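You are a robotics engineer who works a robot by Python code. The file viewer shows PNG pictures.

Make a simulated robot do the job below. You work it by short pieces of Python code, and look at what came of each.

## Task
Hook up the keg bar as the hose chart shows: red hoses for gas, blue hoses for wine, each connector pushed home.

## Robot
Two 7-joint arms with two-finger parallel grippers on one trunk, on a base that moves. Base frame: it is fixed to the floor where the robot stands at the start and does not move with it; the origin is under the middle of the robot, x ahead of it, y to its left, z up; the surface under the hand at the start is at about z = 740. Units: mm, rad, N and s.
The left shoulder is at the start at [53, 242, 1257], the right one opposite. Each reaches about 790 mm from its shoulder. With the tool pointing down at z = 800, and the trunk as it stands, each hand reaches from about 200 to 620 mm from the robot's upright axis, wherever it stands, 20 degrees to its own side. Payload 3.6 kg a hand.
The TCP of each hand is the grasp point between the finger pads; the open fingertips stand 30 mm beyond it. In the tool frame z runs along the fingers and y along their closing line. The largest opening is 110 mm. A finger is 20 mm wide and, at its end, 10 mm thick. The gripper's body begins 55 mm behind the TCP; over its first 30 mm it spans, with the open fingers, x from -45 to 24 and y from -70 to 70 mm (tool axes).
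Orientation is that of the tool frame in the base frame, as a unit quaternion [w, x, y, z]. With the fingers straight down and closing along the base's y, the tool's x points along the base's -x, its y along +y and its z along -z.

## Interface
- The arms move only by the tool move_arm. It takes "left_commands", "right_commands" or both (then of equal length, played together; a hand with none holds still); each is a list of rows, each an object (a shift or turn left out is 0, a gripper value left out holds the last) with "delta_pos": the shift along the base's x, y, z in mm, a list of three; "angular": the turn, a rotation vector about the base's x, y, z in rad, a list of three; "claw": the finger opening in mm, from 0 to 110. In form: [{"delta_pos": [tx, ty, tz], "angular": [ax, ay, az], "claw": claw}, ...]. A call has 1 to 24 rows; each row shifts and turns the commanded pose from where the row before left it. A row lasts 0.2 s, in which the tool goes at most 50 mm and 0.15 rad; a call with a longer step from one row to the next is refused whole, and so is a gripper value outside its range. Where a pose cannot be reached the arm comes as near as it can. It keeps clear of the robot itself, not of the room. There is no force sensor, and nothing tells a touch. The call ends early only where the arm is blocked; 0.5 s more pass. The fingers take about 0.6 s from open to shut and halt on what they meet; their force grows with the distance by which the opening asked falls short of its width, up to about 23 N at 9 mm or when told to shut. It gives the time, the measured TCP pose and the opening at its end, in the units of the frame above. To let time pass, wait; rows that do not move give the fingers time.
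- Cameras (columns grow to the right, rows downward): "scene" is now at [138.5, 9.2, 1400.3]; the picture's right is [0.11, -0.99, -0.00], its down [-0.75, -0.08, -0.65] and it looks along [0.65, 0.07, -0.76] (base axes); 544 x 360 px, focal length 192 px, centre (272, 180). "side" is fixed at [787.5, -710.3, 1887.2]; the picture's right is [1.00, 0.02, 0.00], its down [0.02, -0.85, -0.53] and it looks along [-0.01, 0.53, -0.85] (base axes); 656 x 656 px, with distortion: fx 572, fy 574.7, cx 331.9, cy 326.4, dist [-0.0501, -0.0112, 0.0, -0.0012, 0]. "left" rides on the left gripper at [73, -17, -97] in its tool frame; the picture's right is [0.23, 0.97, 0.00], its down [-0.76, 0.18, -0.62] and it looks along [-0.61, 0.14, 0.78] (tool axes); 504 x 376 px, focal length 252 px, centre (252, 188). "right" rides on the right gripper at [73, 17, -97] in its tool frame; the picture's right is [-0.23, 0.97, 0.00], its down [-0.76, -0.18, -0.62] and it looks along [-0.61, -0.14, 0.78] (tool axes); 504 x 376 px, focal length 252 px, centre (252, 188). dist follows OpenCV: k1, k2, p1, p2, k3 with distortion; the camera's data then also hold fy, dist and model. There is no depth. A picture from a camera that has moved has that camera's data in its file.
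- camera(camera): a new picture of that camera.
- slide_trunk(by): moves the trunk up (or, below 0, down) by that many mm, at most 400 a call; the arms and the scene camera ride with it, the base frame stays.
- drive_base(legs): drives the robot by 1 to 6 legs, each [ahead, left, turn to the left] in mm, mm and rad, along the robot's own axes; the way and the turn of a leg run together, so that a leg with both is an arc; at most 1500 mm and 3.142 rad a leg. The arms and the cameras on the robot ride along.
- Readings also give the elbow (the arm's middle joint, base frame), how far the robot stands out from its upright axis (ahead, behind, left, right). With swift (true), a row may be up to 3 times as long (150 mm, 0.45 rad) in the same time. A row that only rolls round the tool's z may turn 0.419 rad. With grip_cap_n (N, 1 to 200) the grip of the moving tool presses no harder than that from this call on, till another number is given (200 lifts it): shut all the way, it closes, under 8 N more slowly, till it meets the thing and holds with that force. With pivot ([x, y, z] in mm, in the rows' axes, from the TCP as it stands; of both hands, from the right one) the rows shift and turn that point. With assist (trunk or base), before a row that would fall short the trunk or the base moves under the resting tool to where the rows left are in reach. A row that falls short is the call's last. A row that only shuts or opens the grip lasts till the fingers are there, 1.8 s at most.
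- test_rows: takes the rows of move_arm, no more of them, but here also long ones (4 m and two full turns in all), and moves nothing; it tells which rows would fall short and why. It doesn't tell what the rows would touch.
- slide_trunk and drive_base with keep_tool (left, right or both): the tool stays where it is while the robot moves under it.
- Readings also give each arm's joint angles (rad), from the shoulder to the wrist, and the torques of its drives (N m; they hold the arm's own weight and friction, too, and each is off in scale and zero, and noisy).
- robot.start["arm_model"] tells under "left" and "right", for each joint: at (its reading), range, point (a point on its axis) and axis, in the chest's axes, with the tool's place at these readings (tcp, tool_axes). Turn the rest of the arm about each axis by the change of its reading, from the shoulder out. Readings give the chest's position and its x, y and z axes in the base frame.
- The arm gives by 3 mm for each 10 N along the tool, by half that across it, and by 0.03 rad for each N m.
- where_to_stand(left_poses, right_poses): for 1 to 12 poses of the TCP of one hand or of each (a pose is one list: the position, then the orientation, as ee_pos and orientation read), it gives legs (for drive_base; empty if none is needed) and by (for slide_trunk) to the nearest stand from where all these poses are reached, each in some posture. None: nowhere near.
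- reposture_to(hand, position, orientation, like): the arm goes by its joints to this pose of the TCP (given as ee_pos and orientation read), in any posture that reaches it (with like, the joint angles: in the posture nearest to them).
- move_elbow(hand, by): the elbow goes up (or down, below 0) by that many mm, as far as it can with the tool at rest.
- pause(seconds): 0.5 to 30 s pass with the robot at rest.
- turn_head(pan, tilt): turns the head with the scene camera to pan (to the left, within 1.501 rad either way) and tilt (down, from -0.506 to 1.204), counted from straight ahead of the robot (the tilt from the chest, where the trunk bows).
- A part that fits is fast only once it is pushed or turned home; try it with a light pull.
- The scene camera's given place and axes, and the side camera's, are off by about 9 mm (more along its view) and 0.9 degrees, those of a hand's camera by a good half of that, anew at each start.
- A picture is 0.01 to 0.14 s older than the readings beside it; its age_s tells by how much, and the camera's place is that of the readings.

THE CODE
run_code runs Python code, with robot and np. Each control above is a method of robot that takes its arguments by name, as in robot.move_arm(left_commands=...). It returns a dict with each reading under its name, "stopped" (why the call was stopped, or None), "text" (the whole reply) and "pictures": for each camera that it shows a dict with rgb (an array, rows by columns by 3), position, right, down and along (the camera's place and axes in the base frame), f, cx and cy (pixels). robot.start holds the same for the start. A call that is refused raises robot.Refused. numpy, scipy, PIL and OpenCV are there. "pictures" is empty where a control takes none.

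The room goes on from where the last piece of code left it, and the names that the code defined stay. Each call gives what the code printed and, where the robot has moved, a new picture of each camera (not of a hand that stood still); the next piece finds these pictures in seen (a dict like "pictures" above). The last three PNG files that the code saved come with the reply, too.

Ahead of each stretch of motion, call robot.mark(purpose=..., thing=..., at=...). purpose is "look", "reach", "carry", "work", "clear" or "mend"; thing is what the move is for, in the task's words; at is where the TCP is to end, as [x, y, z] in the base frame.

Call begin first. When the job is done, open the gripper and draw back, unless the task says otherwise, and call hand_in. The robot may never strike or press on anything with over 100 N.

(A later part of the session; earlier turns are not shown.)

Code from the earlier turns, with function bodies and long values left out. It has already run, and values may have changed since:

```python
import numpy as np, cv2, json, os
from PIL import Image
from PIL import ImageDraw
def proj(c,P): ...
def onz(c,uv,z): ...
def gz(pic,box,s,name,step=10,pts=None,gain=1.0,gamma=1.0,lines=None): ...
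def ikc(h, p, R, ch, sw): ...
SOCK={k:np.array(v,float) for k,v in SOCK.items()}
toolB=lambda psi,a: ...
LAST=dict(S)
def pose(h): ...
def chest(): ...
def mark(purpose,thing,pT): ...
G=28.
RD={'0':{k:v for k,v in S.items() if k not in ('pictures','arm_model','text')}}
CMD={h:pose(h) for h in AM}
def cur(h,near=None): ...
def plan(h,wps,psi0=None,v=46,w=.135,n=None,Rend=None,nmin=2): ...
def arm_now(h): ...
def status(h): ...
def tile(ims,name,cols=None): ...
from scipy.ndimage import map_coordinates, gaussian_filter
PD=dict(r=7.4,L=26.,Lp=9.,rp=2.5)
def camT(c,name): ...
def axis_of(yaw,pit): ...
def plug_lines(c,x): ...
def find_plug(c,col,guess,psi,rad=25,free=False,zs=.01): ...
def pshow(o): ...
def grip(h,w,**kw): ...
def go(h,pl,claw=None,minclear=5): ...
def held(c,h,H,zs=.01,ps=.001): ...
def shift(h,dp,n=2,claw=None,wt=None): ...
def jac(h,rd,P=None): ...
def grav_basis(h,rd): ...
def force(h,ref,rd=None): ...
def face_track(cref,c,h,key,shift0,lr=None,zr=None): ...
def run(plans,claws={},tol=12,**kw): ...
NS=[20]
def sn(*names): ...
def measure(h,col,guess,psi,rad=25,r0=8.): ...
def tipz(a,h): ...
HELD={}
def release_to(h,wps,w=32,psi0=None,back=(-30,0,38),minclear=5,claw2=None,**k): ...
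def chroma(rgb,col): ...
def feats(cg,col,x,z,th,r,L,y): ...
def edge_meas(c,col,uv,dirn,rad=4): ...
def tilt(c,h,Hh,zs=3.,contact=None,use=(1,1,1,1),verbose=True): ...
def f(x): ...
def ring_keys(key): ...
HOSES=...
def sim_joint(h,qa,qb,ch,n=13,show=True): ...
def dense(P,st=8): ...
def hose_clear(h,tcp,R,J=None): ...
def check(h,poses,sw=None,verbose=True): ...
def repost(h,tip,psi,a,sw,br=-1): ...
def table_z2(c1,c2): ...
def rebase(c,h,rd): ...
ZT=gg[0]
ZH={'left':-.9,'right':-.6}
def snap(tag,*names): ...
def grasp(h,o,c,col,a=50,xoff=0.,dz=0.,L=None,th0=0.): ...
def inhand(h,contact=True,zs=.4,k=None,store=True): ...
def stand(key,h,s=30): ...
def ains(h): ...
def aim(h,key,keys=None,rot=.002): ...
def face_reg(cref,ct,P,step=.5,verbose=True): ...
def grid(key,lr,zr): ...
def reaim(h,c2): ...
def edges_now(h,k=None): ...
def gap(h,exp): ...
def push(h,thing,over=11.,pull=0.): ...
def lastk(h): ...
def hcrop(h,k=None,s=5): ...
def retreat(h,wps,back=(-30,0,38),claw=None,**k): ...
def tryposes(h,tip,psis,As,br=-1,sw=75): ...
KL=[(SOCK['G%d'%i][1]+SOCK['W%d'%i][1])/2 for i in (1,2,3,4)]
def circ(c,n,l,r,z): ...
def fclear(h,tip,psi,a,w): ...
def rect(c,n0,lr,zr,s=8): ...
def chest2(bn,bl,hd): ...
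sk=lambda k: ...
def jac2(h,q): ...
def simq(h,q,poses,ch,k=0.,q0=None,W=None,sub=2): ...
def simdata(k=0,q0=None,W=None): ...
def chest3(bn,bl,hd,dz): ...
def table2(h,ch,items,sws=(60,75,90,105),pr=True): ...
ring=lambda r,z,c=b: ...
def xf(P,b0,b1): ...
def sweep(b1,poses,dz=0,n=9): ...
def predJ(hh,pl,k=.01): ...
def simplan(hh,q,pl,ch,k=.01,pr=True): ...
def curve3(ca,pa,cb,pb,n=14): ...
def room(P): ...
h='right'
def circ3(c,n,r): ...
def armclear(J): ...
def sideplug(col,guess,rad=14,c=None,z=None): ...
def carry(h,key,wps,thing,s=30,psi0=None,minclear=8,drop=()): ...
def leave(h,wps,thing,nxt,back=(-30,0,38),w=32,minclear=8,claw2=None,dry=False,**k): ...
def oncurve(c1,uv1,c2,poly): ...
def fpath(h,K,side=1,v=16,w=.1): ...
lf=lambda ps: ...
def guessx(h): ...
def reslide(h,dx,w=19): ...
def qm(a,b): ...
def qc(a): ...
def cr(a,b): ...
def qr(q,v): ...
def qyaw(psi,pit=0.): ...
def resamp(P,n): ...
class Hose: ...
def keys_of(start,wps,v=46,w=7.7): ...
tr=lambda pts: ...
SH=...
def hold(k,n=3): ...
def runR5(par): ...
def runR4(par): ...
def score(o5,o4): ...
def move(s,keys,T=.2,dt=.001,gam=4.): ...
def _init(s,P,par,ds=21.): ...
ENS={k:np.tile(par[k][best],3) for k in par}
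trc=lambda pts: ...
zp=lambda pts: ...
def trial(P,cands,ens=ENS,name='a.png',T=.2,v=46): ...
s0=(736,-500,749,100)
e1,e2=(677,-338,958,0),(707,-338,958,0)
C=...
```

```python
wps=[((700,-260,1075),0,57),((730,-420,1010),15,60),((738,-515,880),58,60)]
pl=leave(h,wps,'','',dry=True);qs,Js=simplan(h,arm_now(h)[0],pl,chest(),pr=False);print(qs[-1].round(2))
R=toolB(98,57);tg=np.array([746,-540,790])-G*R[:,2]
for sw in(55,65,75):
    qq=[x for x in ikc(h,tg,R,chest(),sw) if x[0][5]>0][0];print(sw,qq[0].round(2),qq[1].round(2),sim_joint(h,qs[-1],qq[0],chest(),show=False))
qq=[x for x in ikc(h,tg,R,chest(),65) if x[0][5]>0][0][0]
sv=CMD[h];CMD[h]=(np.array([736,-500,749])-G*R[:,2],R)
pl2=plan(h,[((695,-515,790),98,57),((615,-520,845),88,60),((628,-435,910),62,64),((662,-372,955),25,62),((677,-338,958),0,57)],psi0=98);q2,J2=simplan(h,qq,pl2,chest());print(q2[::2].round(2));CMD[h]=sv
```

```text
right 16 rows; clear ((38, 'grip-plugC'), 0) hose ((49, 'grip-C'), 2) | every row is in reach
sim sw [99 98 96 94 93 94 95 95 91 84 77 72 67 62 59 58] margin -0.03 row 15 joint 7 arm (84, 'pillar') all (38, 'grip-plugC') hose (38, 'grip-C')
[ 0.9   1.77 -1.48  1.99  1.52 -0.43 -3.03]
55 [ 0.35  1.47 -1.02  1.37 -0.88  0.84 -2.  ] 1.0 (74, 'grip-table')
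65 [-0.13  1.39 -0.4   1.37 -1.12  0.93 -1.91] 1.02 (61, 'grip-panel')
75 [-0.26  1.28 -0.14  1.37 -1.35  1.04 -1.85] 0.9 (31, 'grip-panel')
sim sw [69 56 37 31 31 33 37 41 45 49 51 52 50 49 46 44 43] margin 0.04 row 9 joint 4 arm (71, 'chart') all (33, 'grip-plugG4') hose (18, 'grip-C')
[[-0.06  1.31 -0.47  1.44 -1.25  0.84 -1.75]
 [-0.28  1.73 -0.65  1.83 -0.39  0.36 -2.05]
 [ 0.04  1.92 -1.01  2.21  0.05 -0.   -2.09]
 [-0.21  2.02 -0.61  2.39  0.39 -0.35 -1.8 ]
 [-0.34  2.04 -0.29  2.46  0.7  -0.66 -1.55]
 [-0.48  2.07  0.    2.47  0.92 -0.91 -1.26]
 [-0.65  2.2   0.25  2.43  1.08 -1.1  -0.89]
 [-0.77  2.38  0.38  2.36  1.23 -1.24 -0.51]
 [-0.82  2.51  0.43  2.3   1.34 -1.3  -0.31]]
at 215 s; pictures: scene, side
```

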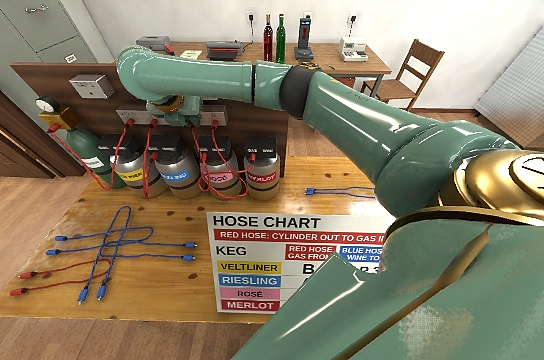

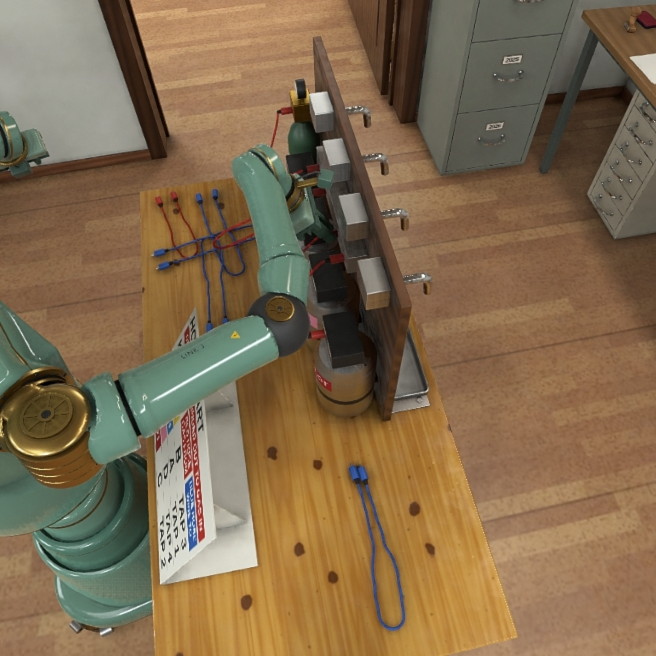

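```python
wps=[((705,-260,1075),0,57),((735,-410,1010),10,60),((742,-500,880),45,60)]
pl=leave(h,wps,'','',dry=True);qs,Js=simplan(h,arm_now(h)[0],pl,chest(),pr=False);print(qs[-1].round(2))
for sw in(35,40,45,50,55,60):
    for x in ikc(h,tg,R,chest(),sw):
        if x[0][5]>0: print(sw,x[0].round(2),x[1].round(2),np.abs(x[0]-qs[-1]).max().round(2),sim_joint(h,qs[-1],x[0],chest(),show=False))
qq=[x for x in ikc(h,tg,R,chest(),50) if x[0][5]>0][0][0];sim_joint(h,qs[-1],qq,chest(),n=7)
CMD[h]=(np.array([736,-500,749])-G*R[:,2],R)
pl2=plan(h,[((695,-515,790),98,57),((615,-520,845),88,60),((628,-435,910),62,64),((662,-372,955),25,62),((677,-338,958),0,57)],psi0=98);q2,J2=simplan(h,qq,pl2,chest());print(q2[::2].round(2));CMD[h]=sv
```

```text
right 15 rows; clear ((38, 'grip-plugC'), 0) hose ((47, 'grip-C'), 2) | every row is in reach
sim sw [99 98 96 95 94 94 95 95 92 86 79 72 67 63 62] margin 0.21 row 9 joint 4 arm (94, 'pillar') all (38, 'grip-plugC') hose (37, 'grip-C')
[ 0.95  1.73 -1.5   2.07  1.08 -0.56 -2.32]
40 [ 1.69  1.42 -2.56  1.37 -0.46  0.74 -2.22] 0.0 1.54 (74, 'grip-table')
45 [ 1.41  1.46 -2.21  1.37 -0.61  0.77 -2.13] 0.36 1.68 (74, 'grip-table')
50 [ 0.9   1.48 -1.63  1.37 -0.74  0.8  -2.06] 0.93 1.82 (74, 'grip-table')
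55 [ 0.35  1.47 -1.02  1.37 -0.88  0.84 -2.  ] 1.0 1.95 (74, 'grip-table')
60 [ 0.03  1.43 -0.63  1.37 -1.    0.88 -1.95] 1.06 2.08 (67, 'grip-panel')
0.00 [ 732. -510.  904.] [ 0.35  0.35 -0.87] [ 546. -776. 1242.] (99, 'upper-pillar')
0.17 [ 771. -502.  905.] [ 0.45  0.45 -0.77] [ 553. -770. 1233.] (97, 'cam-panel')
0.33 [ 793. -495.  902.] [ 0.47  0.56 -0.69] [ 560. -764. 1224.] (95, 'cam-panel')
0.50 [ 797. -492.  891.] [ 0.4   0.64 -0.66] [ 566. -758. 1214.] (97, 'grip-panel')
0.67 [ 787. -498.  871.] [ 0.27  0.68 -0.68] [ 572. -751. 1204.] (104, 'cam-panel')
0.83 [ 770. -518.  843.] [ 0.1   0.65 -0.75] [ 578. -744. 1195.] (97, 'grip-table')
1.00 [ 748. -555.  814.] [-0.08  0.54 -0.84] [ 582. -737. 1185.] (74, 'grip-table')
sim sw [ 50  49  48  44  41  41  53  63  70  78  86  93  99 103 106 107 106] margin -0.57 row 16 joint 5 arm (71, 'chart') all (33, 'grip-plugG4') hose (18, 'grip-C')
[[ 0.87  1.42 -1.65  1.44 -0.74  0.64 -1.96]
 [ 0.86  1.66 -1.66  1.83 -0.89  0.46 -1.69]
 [ 0.46  1.86 -1.33  2.21 -1.65  0.18 -0.55]
 [ 0.32  1.84 -0.97  2.38 -2.46  0.53  0.48]
 [ 0.42  1.68 -0.84  2.46 -2.58  0.97  0.65]
 [ 0.49  1.49 -0.73  2.47 -2.72  1.41  0.73]
 [ 0.63  1.26 -0.75  2.43 -2.97  1.85  0.75]
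 [ 0.8   1.08 -0.9   2.36 -3.26  2.21  0.81]
 [ 0.93  0.99 -1.04  2.3  -3.43  2.4   0.85]]
at 215 s; pictures: scene, side
```

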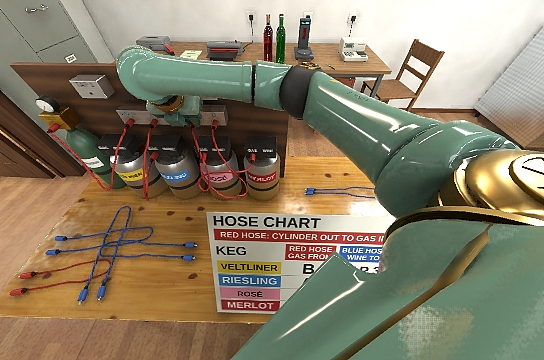

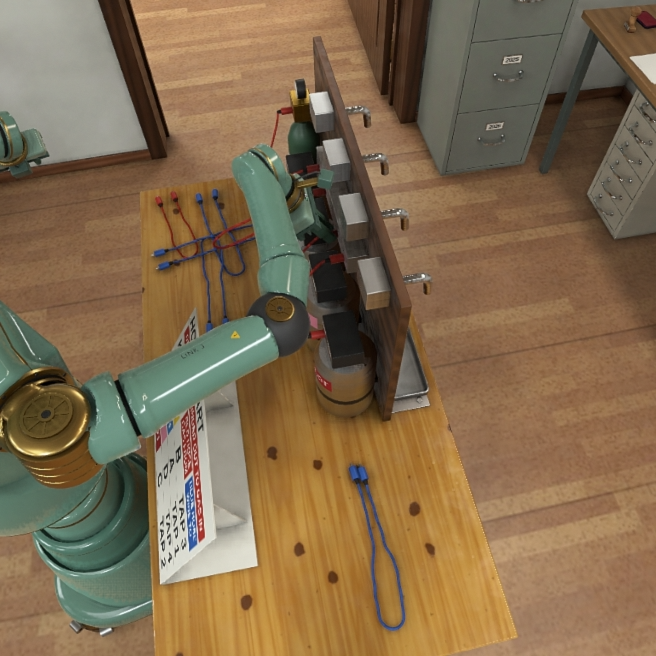

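```python
leave(h,wps,'red hose connector in manifold port C','blue hose for the Merlot keg',w=30)
qn=arm_now(h)[0];cand=[(np.abs(x[0]-qn)[:4].max(),sw,x[0]) for sw in range(42,62,2) for x in ikc(h,tg,R,chest(),sw) if x[0][5]>0];_,sw,qq=min(cand,key=lambda x:x[0]);print(sw,qq.round(2))
assert sim_joint(h,qn,qq,chest(),show=False)[0]>40
cmd0=CMD[h];bias=np.mean([pose(h)[0]-CMD[h][0]],0)
mark('reach','blue hose for the Merlot keg',tg);repost(h,(746,-540,790),98,57,sw,br=1)
p=sn(h,'side','scene');c=camT(p[h],h);gz(p[h],(160,20,360,260),4,'a.png',step=20);gz(p['scene'],(150,90,320,230),6,'b.png',step=10)
```

```text
right 15 rows; clear ((38, 'grip-plugC'), 0) hose ((47, 'grip-C'), 2) | every row is in reach
sim sw [99 98 96 95 94 94 95 95 92 86 79 72 67 63 62] margin 0.21 row 9 joint 4 arm (94, 'pillar') all (38, 'grip-plugC') hose (37, 'grip-C')
right tip [ 741.71 -501.34  882.09] psi,a [45.  59.8] lag [-0.31 -1.42  2.05] [ 0.18 -0.04 -0.01] w 29.6 sw 63 q [ 1.06  1.74 -1.59  2.08  1.09 -0.58 -2.34] [(96, 'upper-pillar'), (104, 'cam-panel')]
(93, 'pillar')
46 [ 1.33  1.47 -2.12  1.37 -0.63  0.77 -2.12]
[ 1.33  1.47 -2.12  1.37 -0.63  0.77 -2.12] (74, 'grip-table')
right tip [ 744.84 -539.14  790.27] psi,a [97.7 56.8] lag [-1.21  0.76  0.22] [ 0.2   0.07 -0.28] w 29.6 sw 47 q [ 1.14  1.46 -1.93  1.36 -0.65  0.78 -2.11] [(74, 'grip-table'), (126, 'cam-panel')]
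at 222 s; pictures: scene, right, side, a.png, b.png
```

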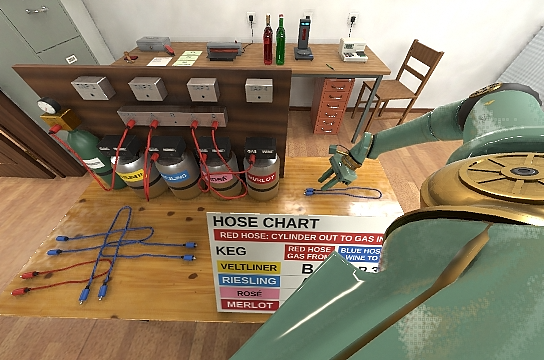

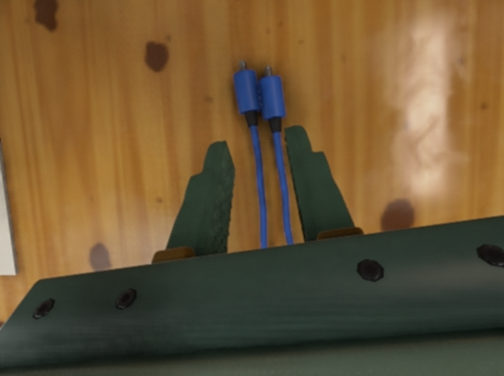

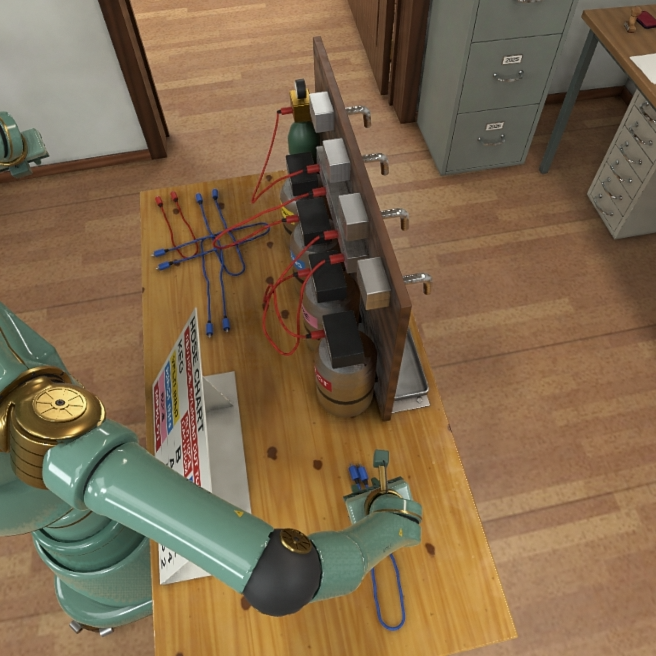

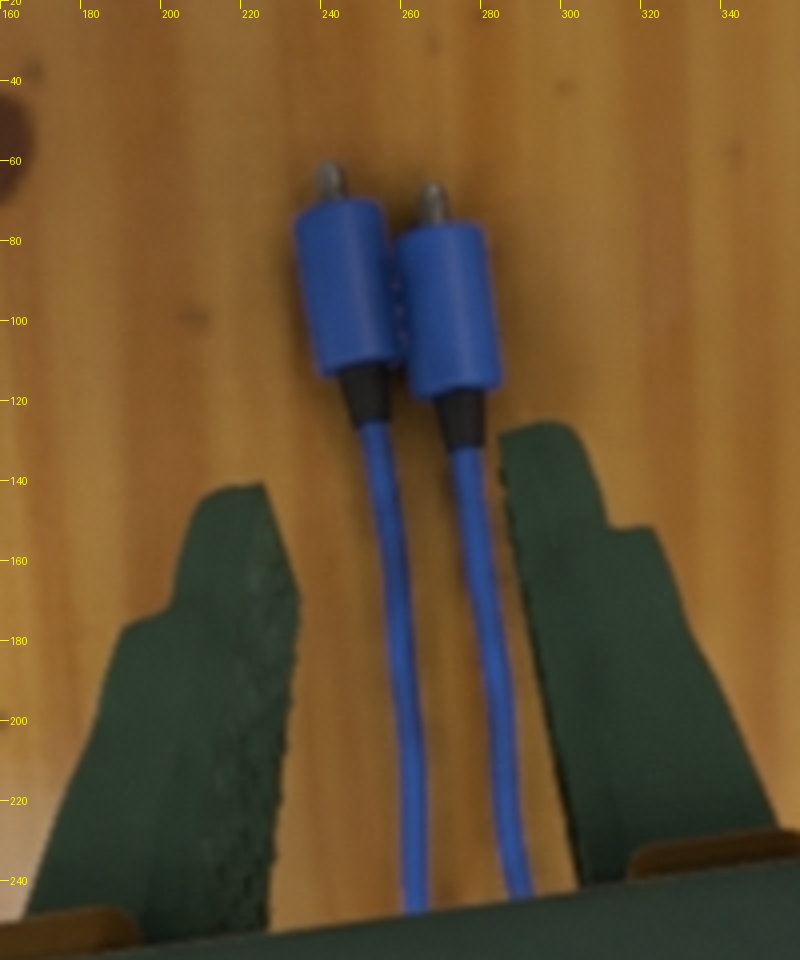

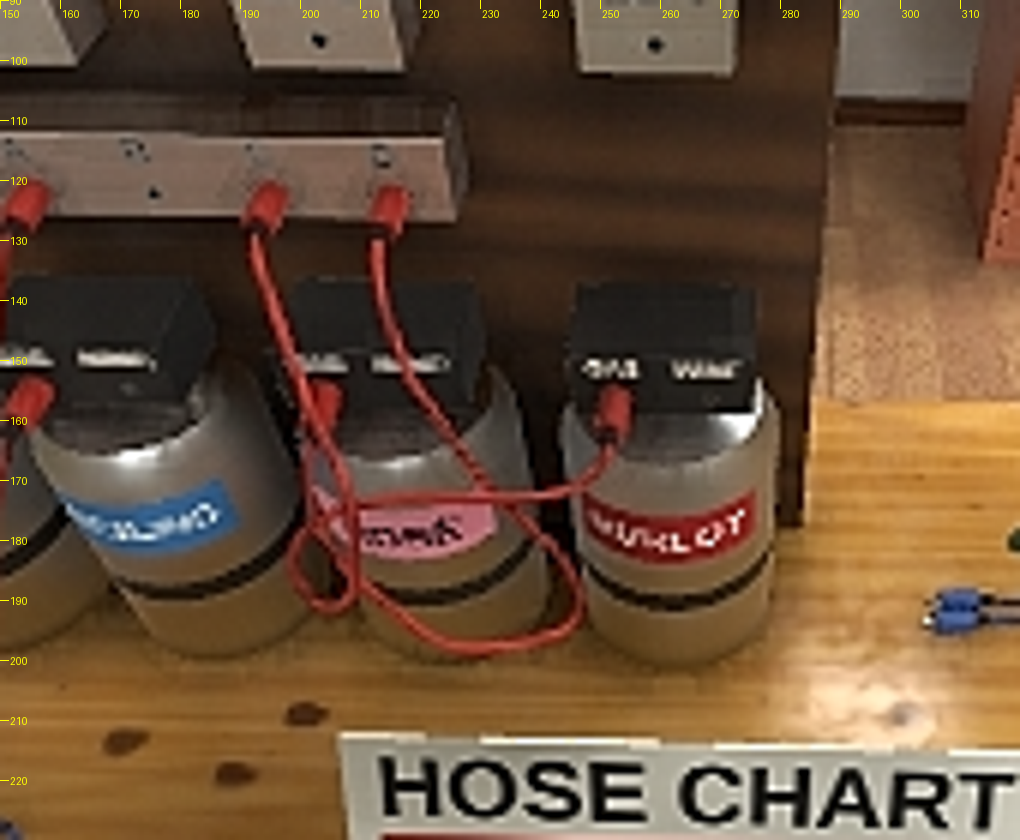

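```python
M=chroma(c['rgb'],'B');pc,Rc=pose(h);tipc=pc+G*Rc[:,2];ps0=98;d=axis_of(np.radians(ps0),0);rel=lambda Q:np.array([(Q-tipc)@d,(Q-tipc)@lf(ps0)])
rows=[]
for v_,z in((135,6.5),(145,5.5),(155,4.5),(165,3.7),(180,3),(200,2.7),(220,2.7),(238,2.7)):
    pr=M[v_-1:v_+2,245:298].mean(0);m=pr>.5*pr.max();from scipy.ndimage import label;lb,n_=label(m);out=[]
    for k in range(1,n_+1):
        i=np.where(lb==k)[0];j=np.arange(i[0]-2,i[-1]+3);j=j[(j>=0)&(j<len(pr))];wt=np.clip(pr[j]/pr[i].max(),0,1);u=(wt*j).sum()/wt.sum()+245.5;out.append(rel(onz(c,(u,v_+.5),ZT+z)));wd=wt.sum()
    print(v_,np.round(out,1).tolist(),'width px %.1f'%wd);rows.append(out)
for uv in((247,92),(272,97)): print('plug',onz(c,uv,ZT+7.5).round(1),rel(onz(c,uv,ZT+7.5)).round(1))
cs=camT(p['side'],'side');cc=camT(p['scene'],'scene');gz(p['side'],(240,220,360,370),7,'a.png',step=10)
```

```text
135 [[14.3, 4.3], [11.2, -10.6]] width px 6.0
145 [[7.3, 4.6], [4.3, -10.2]] width px 5.6
155 [[0.2, 4.9], [-2.7, -10.0]] width px 5.8
165 [[-7.0, 5.5], [-9.9, -9.5]] width px 5.7
180 [[-17.9, 7.0], [-20.9, -9.4]] width px 5.0
200 [[-32.7, 8.2], [-35.6, -8.6]] width px 4.9
220 [[-47.6, 10.0], [-50.3, -6.7]] width px 5.0
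238 [[-61.2, 12.4], [-64.0, -6.3]] width px 4.8
plug [ 734.6 -495.6  749.2] [44.5  4. ]
plug [ 751.8 -500.4  749.2] [ 37.4 -12.3]
at 222 s; pictures: a.png
```

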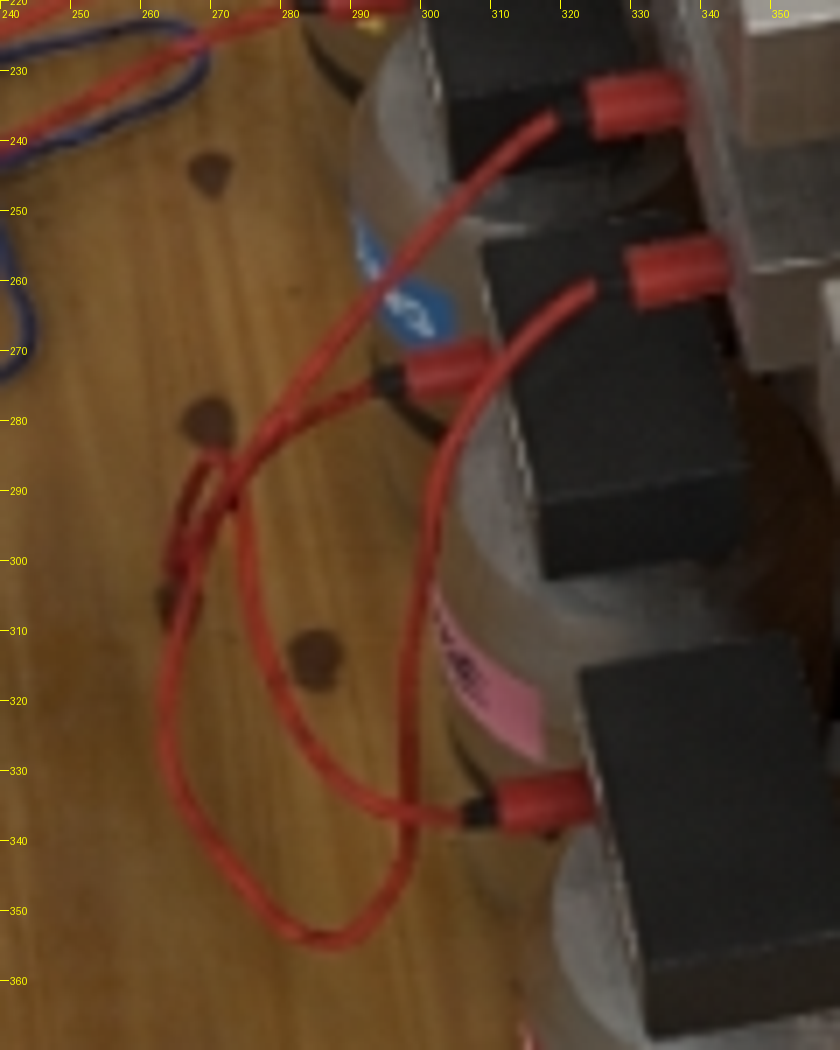

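```python
HOSES['C']=curve3(cc,[(193,129),(196,143),(201,160),(207,174),(209,186),(205,192),(199,187),(200,178),(207,174),(222,172),(240,172),(248,170),(251,165)],cs,[(319,237),(305,248),(292,264),(278,283),(269,298),(265,305),(265,293),(270,285),(274,290),(276,310),(284,327),(295,335),(306,336)],n=16);print(HOSES['C'].round())
HOSES['D']=curve3(cc,[(213,129),(214,143),(221,159),(233,174),(243,183),(246,192),(238,197),(224,197),(212,187),(203,177),(201,165)],cs,[(325,261),(310,274),(302,291),(299,316),(298,340),(290,353),(275,347),(264,328),(267,302),(277,284),(293,275)],n=16);print(HOSES['D'].round())
T0=cur(h)[0];at=lambda al,la,z:[*(T0+d*al+lf(ps0)*la)[:2],z];z0=tipz(57,h)+.2
K=[[*at(-12,-1.8,765),95,57,30],[*at(-12,-1.8,756),95,57,30],[*at(-12,-1.8,z0),95,57,30]]
pl,cw=fpath(h,K,side=-1,v=9);k0=str(NS[0])
mark('reach','blue hose for the Merlot keg',pl[-1][0]);go(h,pl)
p=sn(h);F=force(h,RD[k0]);print('force',F.round(1));im1=gz(p[h],(190,20,330,240),4,None,step=20)
if abs(F[2])<5:
    pl,cw=fpath(h,[[*at(-6,-10,z0),96,57,30],[*at(-2,-21,z0),97,57,30]],side=-1,v=8);go(h,pl)
p=sn(h);c=camT(p[h],h);tile([im1,gz(p[h],(190,20,330,240),4,None,step=20)],'a.png')
```

```text
[[ 741. -122. 1039.]
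 [ 720. -132. 1037.]
 [ 702. -137. 1020.]
 [ 680. -144.  997.]
 [ 663. -153.  980.]
 [ 647. -164.  970.]
 [ 631. -168.  941.]
 [ 617. -164.  911.]
 [ 620. -140.  917.]
 [ 633. -149.  952.]
 [ 639. -176.  962.]
 [ 637. -204.  970.]
 [ 636. -237.  974.]
 [ 642. -261.  968.]
 [ 656. -279.  961.]
 [ 682. -287.  957.]]
[[ 741. -180. 1039.]
 [ 719. -183. 1023.]
 [ 706. -185. 1001.]
 [ 692. -197.  980.]
 [ 685. -206.  956.]
 [ 679. -222.  932.]
 [ 674. -238.  912.]
 [ 667. -258.  892.]
 [ 639. -267.  876.]
 [ 618. -245.  879.]
 [ 606. -226.  898.]
 [ 608. -201.  898.]
 [ 617. -183.  921.]
 [ 628. -163.  937.]
 [ 648. -148.  948.]
 [ 682. -137.  953.]]
right 7 rows; clear ((33, 'grip-table'), 6) hose ((251, 'cam-C'), 2) | every row is in reach
right tip [ 730.06 -553.99  748.27] psi,a [95.4 56.8] lag [ 0.69 -0.68 -0.95] [0.19 0.17 0.36] w 29.5 sw 39 q [ 0.99  1.41 -1.92  1.3  -0.4   0.69 -2.29] [(32, 'grip-table'), (99, 'wrist-table')]
force [-0.4 -0.3  0.1]
right 4 rows; clear ((33, 'grip-table'), 0) hose ((249, 'cam-C'), 2) | every row is in reach
right tip [ 746.58 -541.59  749.93] psi,a [96.9 57. ] lag [-0.53 -0.1   0.75] [ 0.01  0.31 -0.07] w 29.5 sw 41 q [ 1.02  1.35 -1.91  1.21 -0.47  0.76 -2.26] [(33, 'grip-table'), (101, 'wrist-table')]
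at 225 s; pictures: scene, right, side, a.png
```

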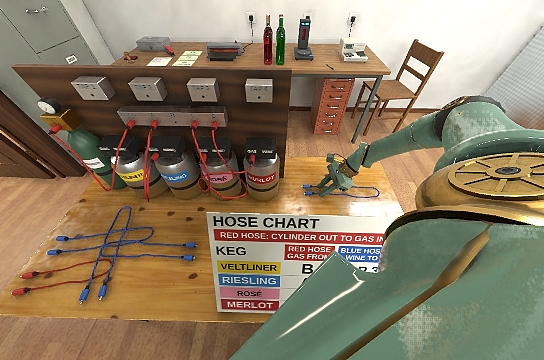

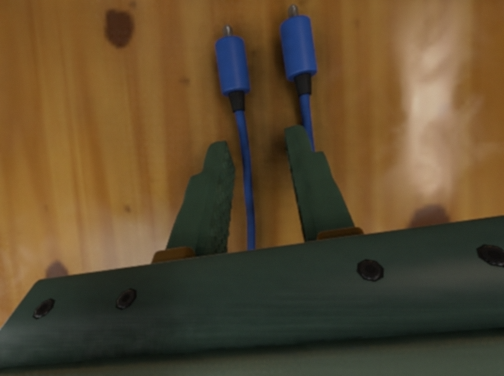

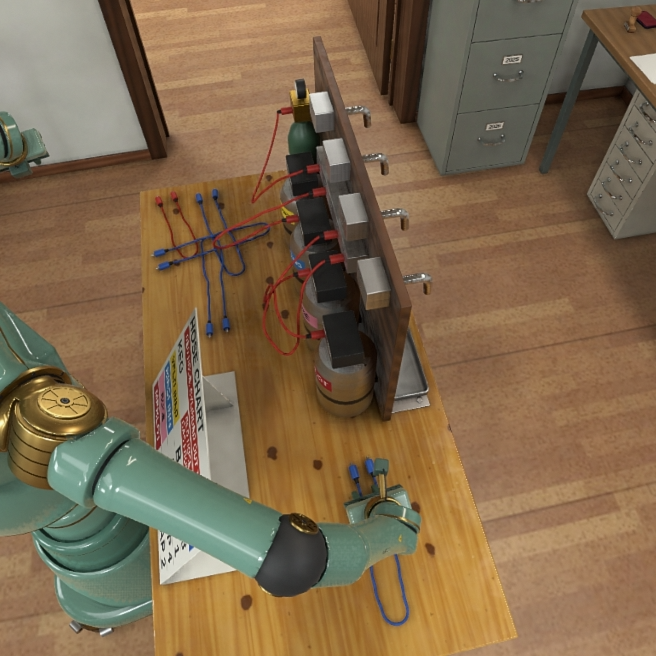

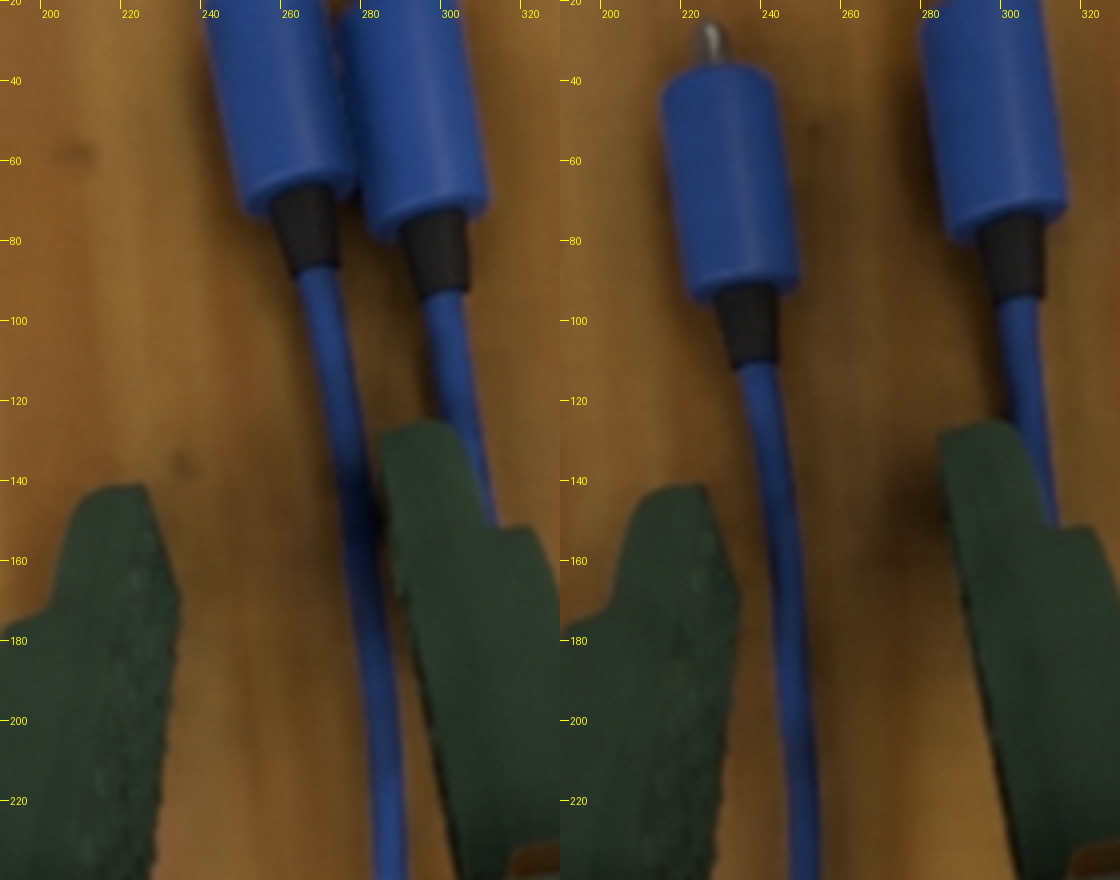

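```python
PD.update(r=7.5,L=26.);g=onz(c,(232,66),ZT+7.5);o=find_plug(c,'B',g[:2],97,rad=10,free=True);print(pshow(o))
pc,Rc=pose(h);tipc=pc+G*Rc[:,2];x=o['x'];P,psi,a=cur(h,97);ps=np.degrees(x[3]);dd=axis_of(x[3],0);t=P+(x[:3]-tipc);t[2]=tipz(57,h)
pl=plan(h,[(t-dd*30+lf(ps)*.5,ps,57),(t,ps,57)],v=12);go(h,pl,claw=25)
p=sn(h);c=camT(p[h],h);pc,Rc=pose(h);tipc=pc+G*Rc[:,2];o=find_plug(c,'B',tipc[:2],ps,rad=14,free=True);print(pshow(o));al,la=(o['x'][:3]-tipc)@dd,(o['x'][:3]-tipc)@lf(ps);print(al,la)
im1=gz(p[h],(210,90,340,205),5.7,None,step=20,lines=plug_lines(c,o['x']))
def close(h,col,a,L=25.7,sL=.05,zs=.4):
    grip(h,0);status(h);w=LAST[h+'_gripper_width']
    Hh=dict(col=col,r=7.5,L=L,a=a,x=0.,th=0.,sL=sL);Hh['z']=ZH[h]-(tipz(a,h)-tipz(50,h));HELD[h]=Hh
    sn(h);Hh['pic']=str(NS[0]);guessx(h);return Hh,inhand(h,contact=True,zs=zs)
if -1.5<al<3 and abs(la)<3:
    Hh,ims=close(h,'B',57);tile([im1]+ims,'a.png')
else: im1.save('a.png')
```

```text
P [ 735.38 -496.07  749.2 ] psi 94.3 pit -0.0 r 8.01 L 25.11 n [13, 13, 11, 2] rms 0.15
right 6 rows; clear ((33, 'grip-table'), 0) hose ((204, 'cam-C'), 5) | every row is in reach
right tip [ 735.28 -495.53  748.96] psi,a [94.5 56.8] lag [-0.64  0.39 -0.05] [0.14 0.09 0.21] w 24.6 sw 46 q [ 1.07  1.34 -1.93  1.36 -0.53  0.58 -2.03] [(32, 'grip-table'), (92, 'cam-panel')]
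P [ 735.51 -496.04  749.2 ] psi 94.9 pit 0.0 r 7.82 L 26.04 n [13, 13, 11, 11] rms 0.29
-0.526575888432514 -0.18853169713887236
right tip [ 735.62 -495.4   748.56] psi,a [94.5 56.8] lag [-0.31  0.52 -0.45] [0.14 0.09 0.21] w 14.7 sw 45 q [ 1.07  1.34 -1.93  1.36 -0.52  0.58 -2.04] [(32, 'grip-table'), (92, 'cam-panel')]
tilt fit x -0.62 z 0.35 pitch -2.0 L 25.69  pin z -0.31 res [ 0.9 -0.2  0.5 -1.3 -0.9 -0.3 -0.1]
at 227 s; pictures: scene, right, side
```

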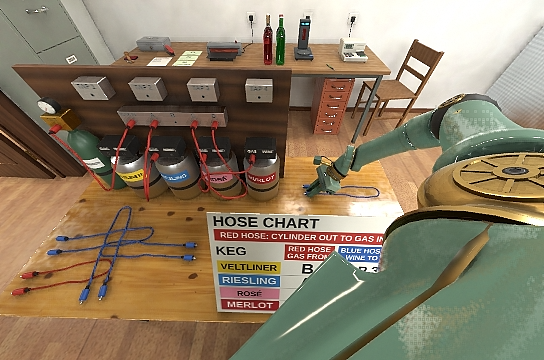

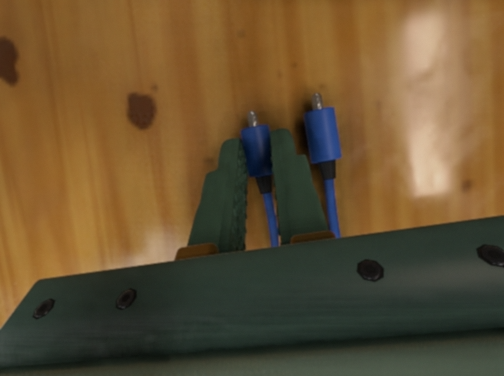

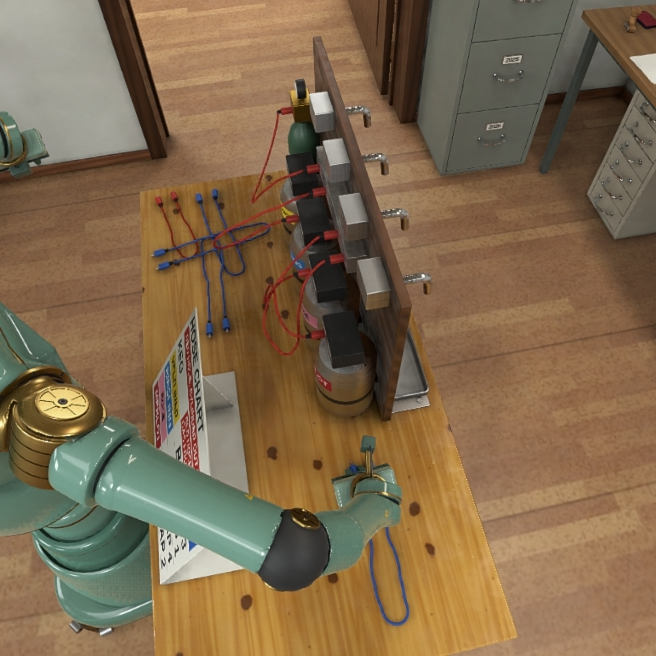

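```python
a1=ains(h);S0=stand('W4',h);print(a1,S0)
V=[[((695,-512,790),95,57),((615,-520,845),88,60),((628,-435,910),62,64),((662,-372,955),25,62)],
   [((695,-512,790),95,57),((610,-520,835),85,57),((625,-450,890),58,57),((665,-375,945),25,57)],
   [((695,-512,790),92,55),((615,-520,835),80,50),((635,-450,885),55,52),((668,-375,945),25,56)],
   [((695,-512,790),95,62),((610,-520,845),85,70),((620,-450,905),55,72),((660,-375,955),20,66)]]
for w_ in V:
    pl=plan(h,w_+[(S0,0,a1)],psi0=95,v=40,w=.11);check(h,pl);q2,J2=simplan(h,arm_now(h)[0],pl,chest());print(q2[[len(q2)//3,2*len(q2)//3,-1]].round(2))
```

```text
55.00656722002569 [ 677.46 -338.05  958.08]
right 20 rows; clear ((33, 'grip-plugG4'), 19) hose ((21, 'grip-C'), 19) | every row is in reach
sim sw [46 47 49 49 48 50 57 64 69 73 76 80 83 86 88 90 92 93 94 94] margin -0.38 row 19 joint 5 arm (72, 'chart') all (33, 'grip-plugG4') hose (21, 'grip-C')
[[ 0.93  1.81 -1.59  2.32 -2.23  0.51  0.01]
 [ 1.14  1.43 -1.37  2.45 -2.79  1.51  0.89]
 [ 1.25  1.04 -1.45  2.3  -3.24  2.2   1.16]]
right 20 rows; clear ((33, 'grip-plugG4'), 19) hose ((21, 'grip-C'), 19) | every row is in reach
sim sw [46 47 48 47 43 40 52 59 65 68 71 74 76 77 78 79 79 80 80 80] margin -0.14 row 19 joint 5 arm (45, 'chart') all (33, 'grip-plugG4') hose (21, 'grip-C')
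[[ 1.19  1.85 -1.98  2.26 -2.3   0.3   0.07]
 [ 1.68  1.44 -2.08  2.47 -2.97  1.37  1.11]
 [ 1.67  1.02 -1.93  2.3  -3.    1.96  1.47]]
right 19 rows; clear ((33, 'grip-plugG4'), 18) hose ((21, 'grip-C'), 18) | every row is in reach
sim sw [46 46 45 42 42 44 47 51 57 62 69 75 80 83 86 88 90 91 92] margin 0.04 row 11 joint 4 arm (31, 'chart') all (33, 'grip-plugG4') hose (21, 'grip-C')
[[ 1.14  1.83 -2.02  2.24 -0.01 -0.17 -1.96]
 [ 1.22  1.47 -1.62  2.47  0.9  -1.37 -1.3 ]
 [ 1.32  1.05 -1.53  2.3   1.45 -2.16 -0.42]]
right 20 rows; clear ((33, 'grip-plugG4'), 19) hose ((21, 'grip-C'), 19) | every row is in reach
sim sw [46 49 53 56 58 61 65 68 71 74 77 79 81 83 85 86 86 87 87 87] margin -0.25 row 19 joint 5 arm (70, 'chart') all (33, 'grip-plugG4') hose (21, 'grip-C')
[[ 1.33  1.81 -1.91  2.33 -2.29  0.82 -0.09]
 [ 1.45  1.43 -1.68  2.42 -2.66  1.51  0.89]
 [ 1.47  1.04 -1.71  2.3  -3.11  2.08  1.33]]
at 227 s; pictures: scene, side
```

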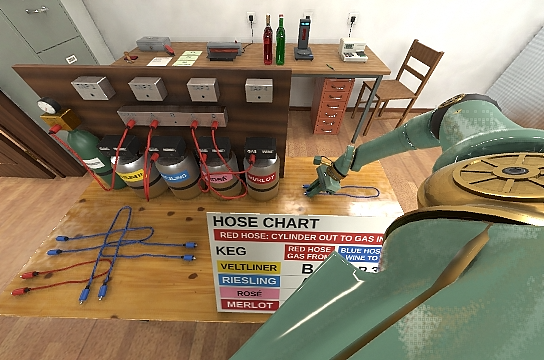

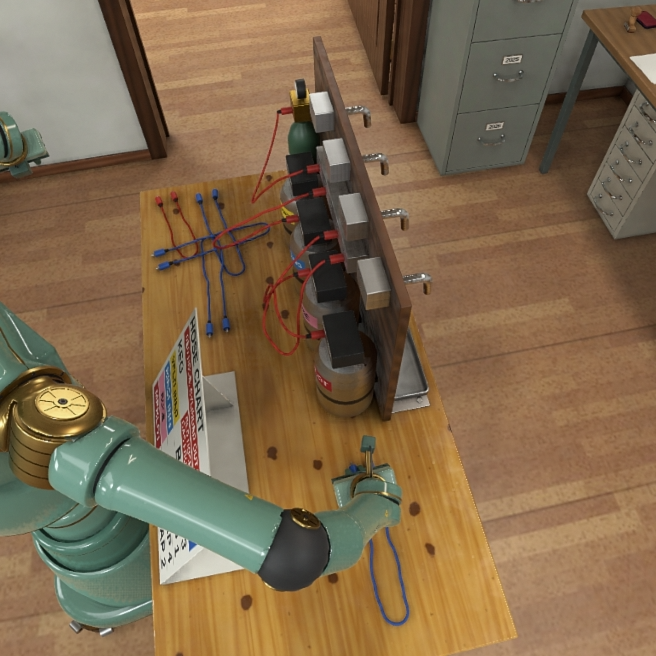

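```python
pl=plan(h,V[2]+[(S0,0,a1)],psi0=95,v=40,w=.11);cl,ok=check(h,pl);assert ok
mark('carry','blue hose to Merlot keg WINE',pl[-1][0])
run({h:pl});status(h);print(armclear(arm_now(h)[1]))
aim(h,'W4',keys=['W4','W3']).save('b.png')
p=sn('side','scene');gz(p['side'],(200,300,440,560),3.6,'c.png',step=20)
```

```text
right 19 rows; clear ((33, 'grip-plugG4'), 18) hose ((21, 'grip-C'), 18) | every row is in reach
right tip [ 677.56 -338.39  958.3 ] psi,a [ 0.2 54.9] lag [ 0.04 -0.49  0.18] [ 0.19 -0.15  0.24] w 14.7 sw 92 q [ 1.31  1.05 -1.52  2.3   1.45 -2.17 -0.42] [(34, 'grip-plugG4'), (84, 'wrist-chart')]
(93, 'chart')
edge change since grasp [0.1 0.3 0.5]
rings ['W4', 'W3'] cam shift [ 0.13  0.13 -0.42] [ 0.01 -0.03  0.08] res 0.03 sd z 0.32
offset to socket [-29.52  -0.02  -0.29] axis [0.13 0.24]
at 232 s; pictures: scene, right, side, b.png, c.png
```

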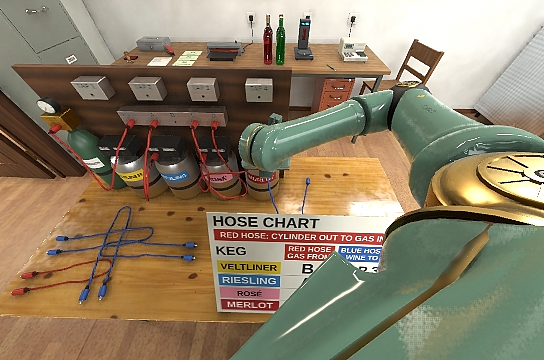

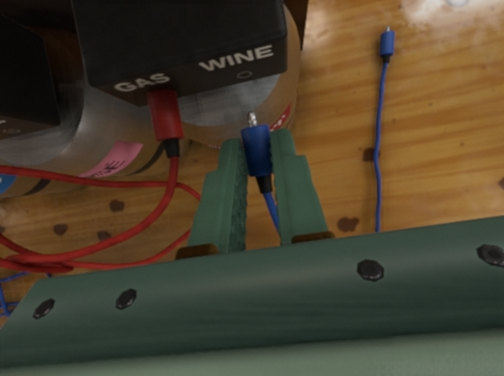

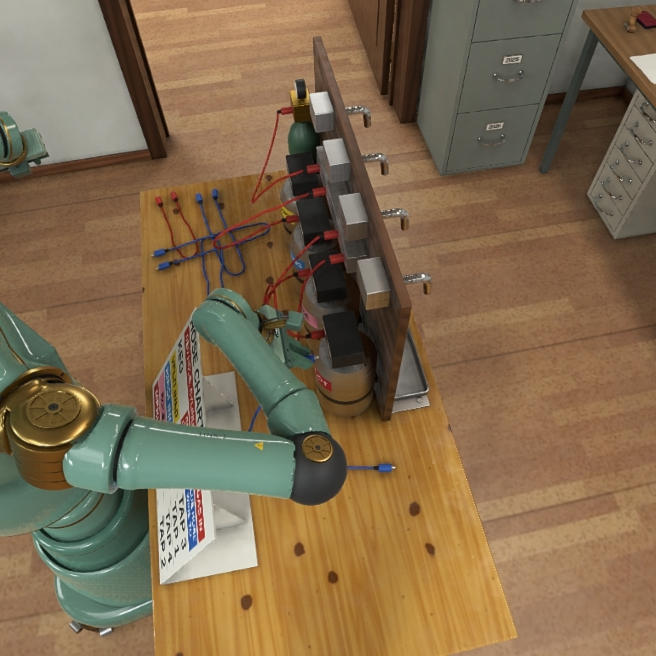

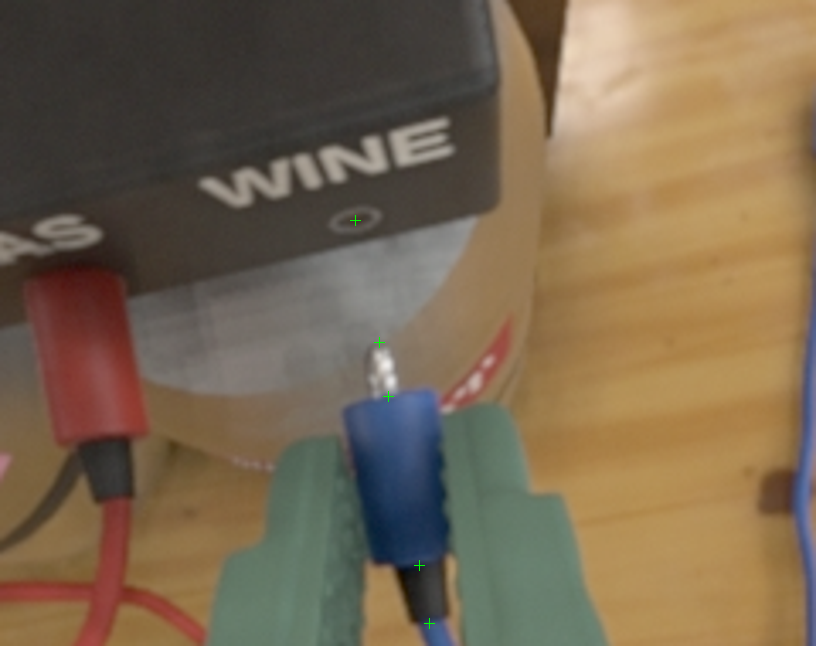

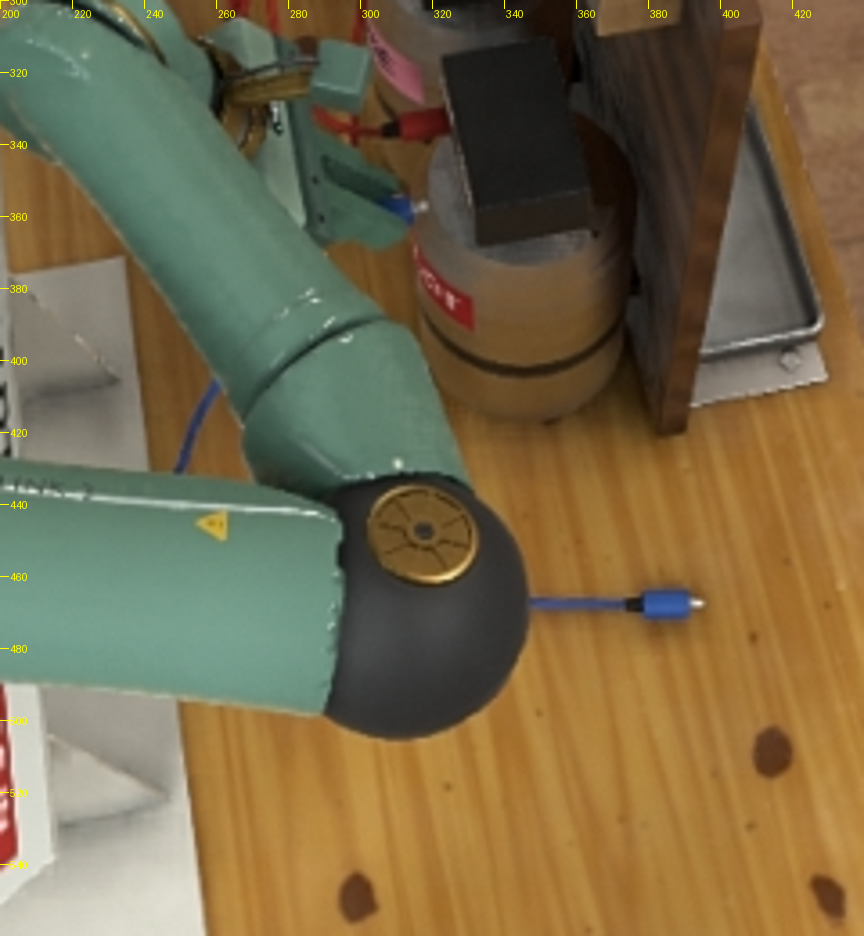

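```python
push(h,'blue hose connector into Merlot keg WINE');
```

```text
front-socket [-4.96 -0.26  0.33] match 0.92 force [9.6 0.1 1.2] lag [-5.7  0.3  0.3] slip [-0.1 -0.4 -0. ]
front-socket [-0.69 -0.05  0.84] match 0.88 force [21.7  0.3 -0.2] lag [-11.5  -0.4   0.7] slip [ 0.2 -0.5 -0.2]
front-socket [-0.77 -0.02  0.58] match 0.90 force [ 3.  -1.3  0.9] lag [-0.6  0.6  1.2] slip [ 0.3 -0.4 -0.2]
at 235 s; pictures: scene, right, side, a.png
```

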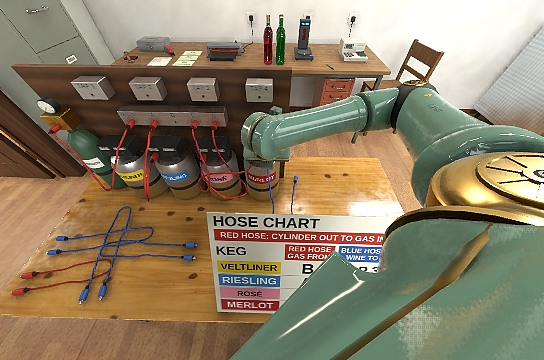

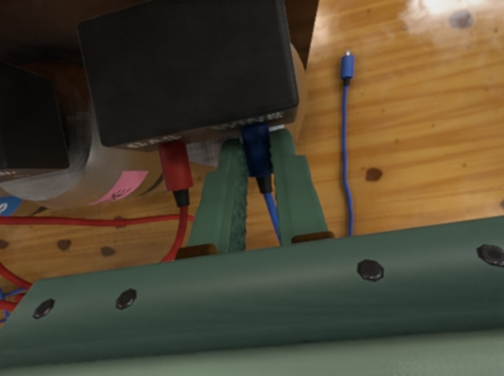

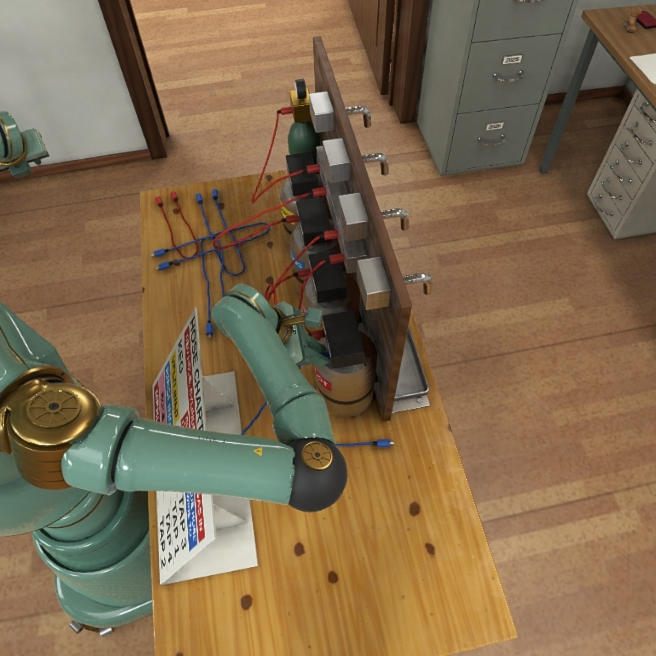

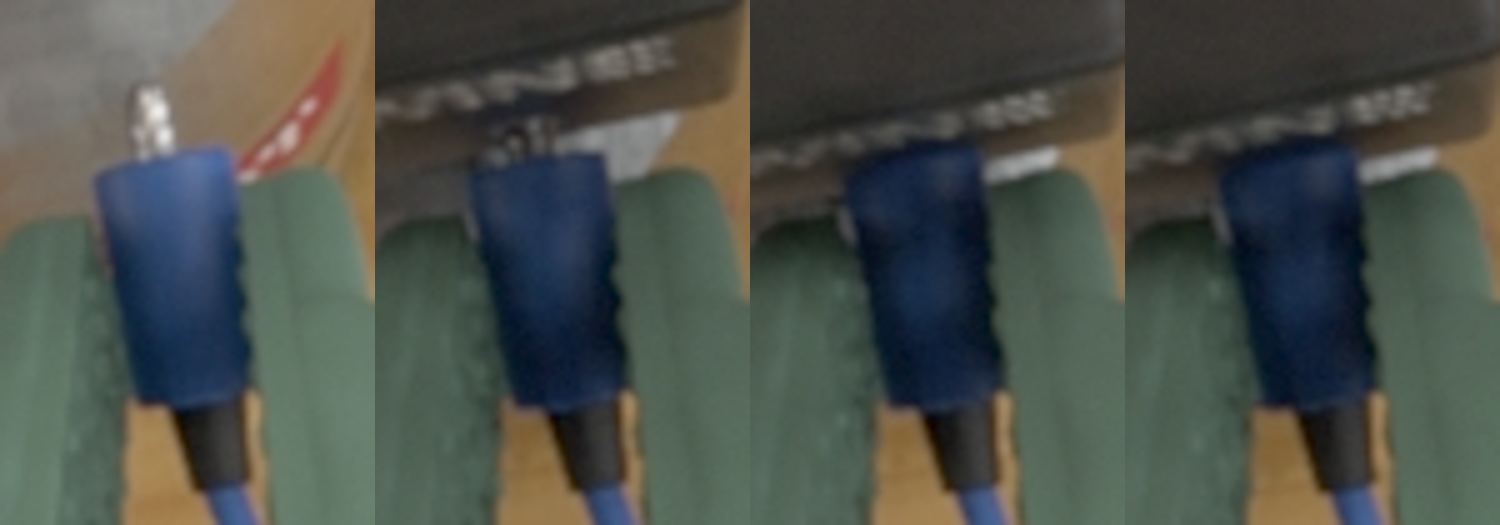

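```python
def standout(c,key,col,verbose=True):
    """distance of the rear rim and of the relief's end from the socket face, seen by located camera c"""
    s=SOCK[key];a=c['rgb'].astype(float);val=a[...,0 if col=='R' else 2];out=[]
    e=c['position']-s;e[0]=0;e/=np.linalg.norm(e);t=np.cross([1,0,0],e)
    for x0,r_,sg_ in((-25.7,7.5,1),(-35,3.4,-1)):
        xs=np.arange(x0-3.5,x0+3.51,.1)
        if sg_==1 and c['position'][0]<s[0]+x0-2: r_=7.5
        pr=np.mean([map_coordinates(val,(proj(c,s+np.outer(xs,[1,0,0])+e*r_+t*k)[:,::-1]-.5).T,order=1) for k in(-.8,0,.8)],0)*sg_
        g=gaussian_filter(pr,3);j=12+np.argmax(g[17:-7]-g[7:-17]);lo,hi=pr[j-12:j-8].mean(),pr[j+9:j+13].mean();out.append(-(xs[j+8]+.05-.1*np.clip((pr[j-8:j+9]-lo)/(hi-lo),0,1).sum()))
    if verbose: print(key,np.round(out,2))
    return out
cn=Hh['cnow'];standout(cn,'W4','B');standout(cn,'G4','R');print(cn['position'])
cr_=Hh['cref'];standout(cr_,'G4','R')
gz(cn,(140,110,300,220),7,'a.png',step=20,gamma=.6,lines=[proj(cn,np.array([[719.6-x,-275,958.4+z],[719.6-x,-355,958.4+z]])) for x,z in((0,7.5),(25.7,7.5),(35,3.4))])
cs=camT(sn('side')['side'],'side');print(sideplug('B',(803,-443),c=cs))
```

```text
W4 [26.67 35.77]
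G4 [25.91 35.59]
[ 694.77 -351.8  1096.42]
G4 [26.21 35.9 ]
(array([ 807.62, -447.65,  749.2 ]), np.float64(0.3344450661308648))
at 235 s; pictures: a.png
```

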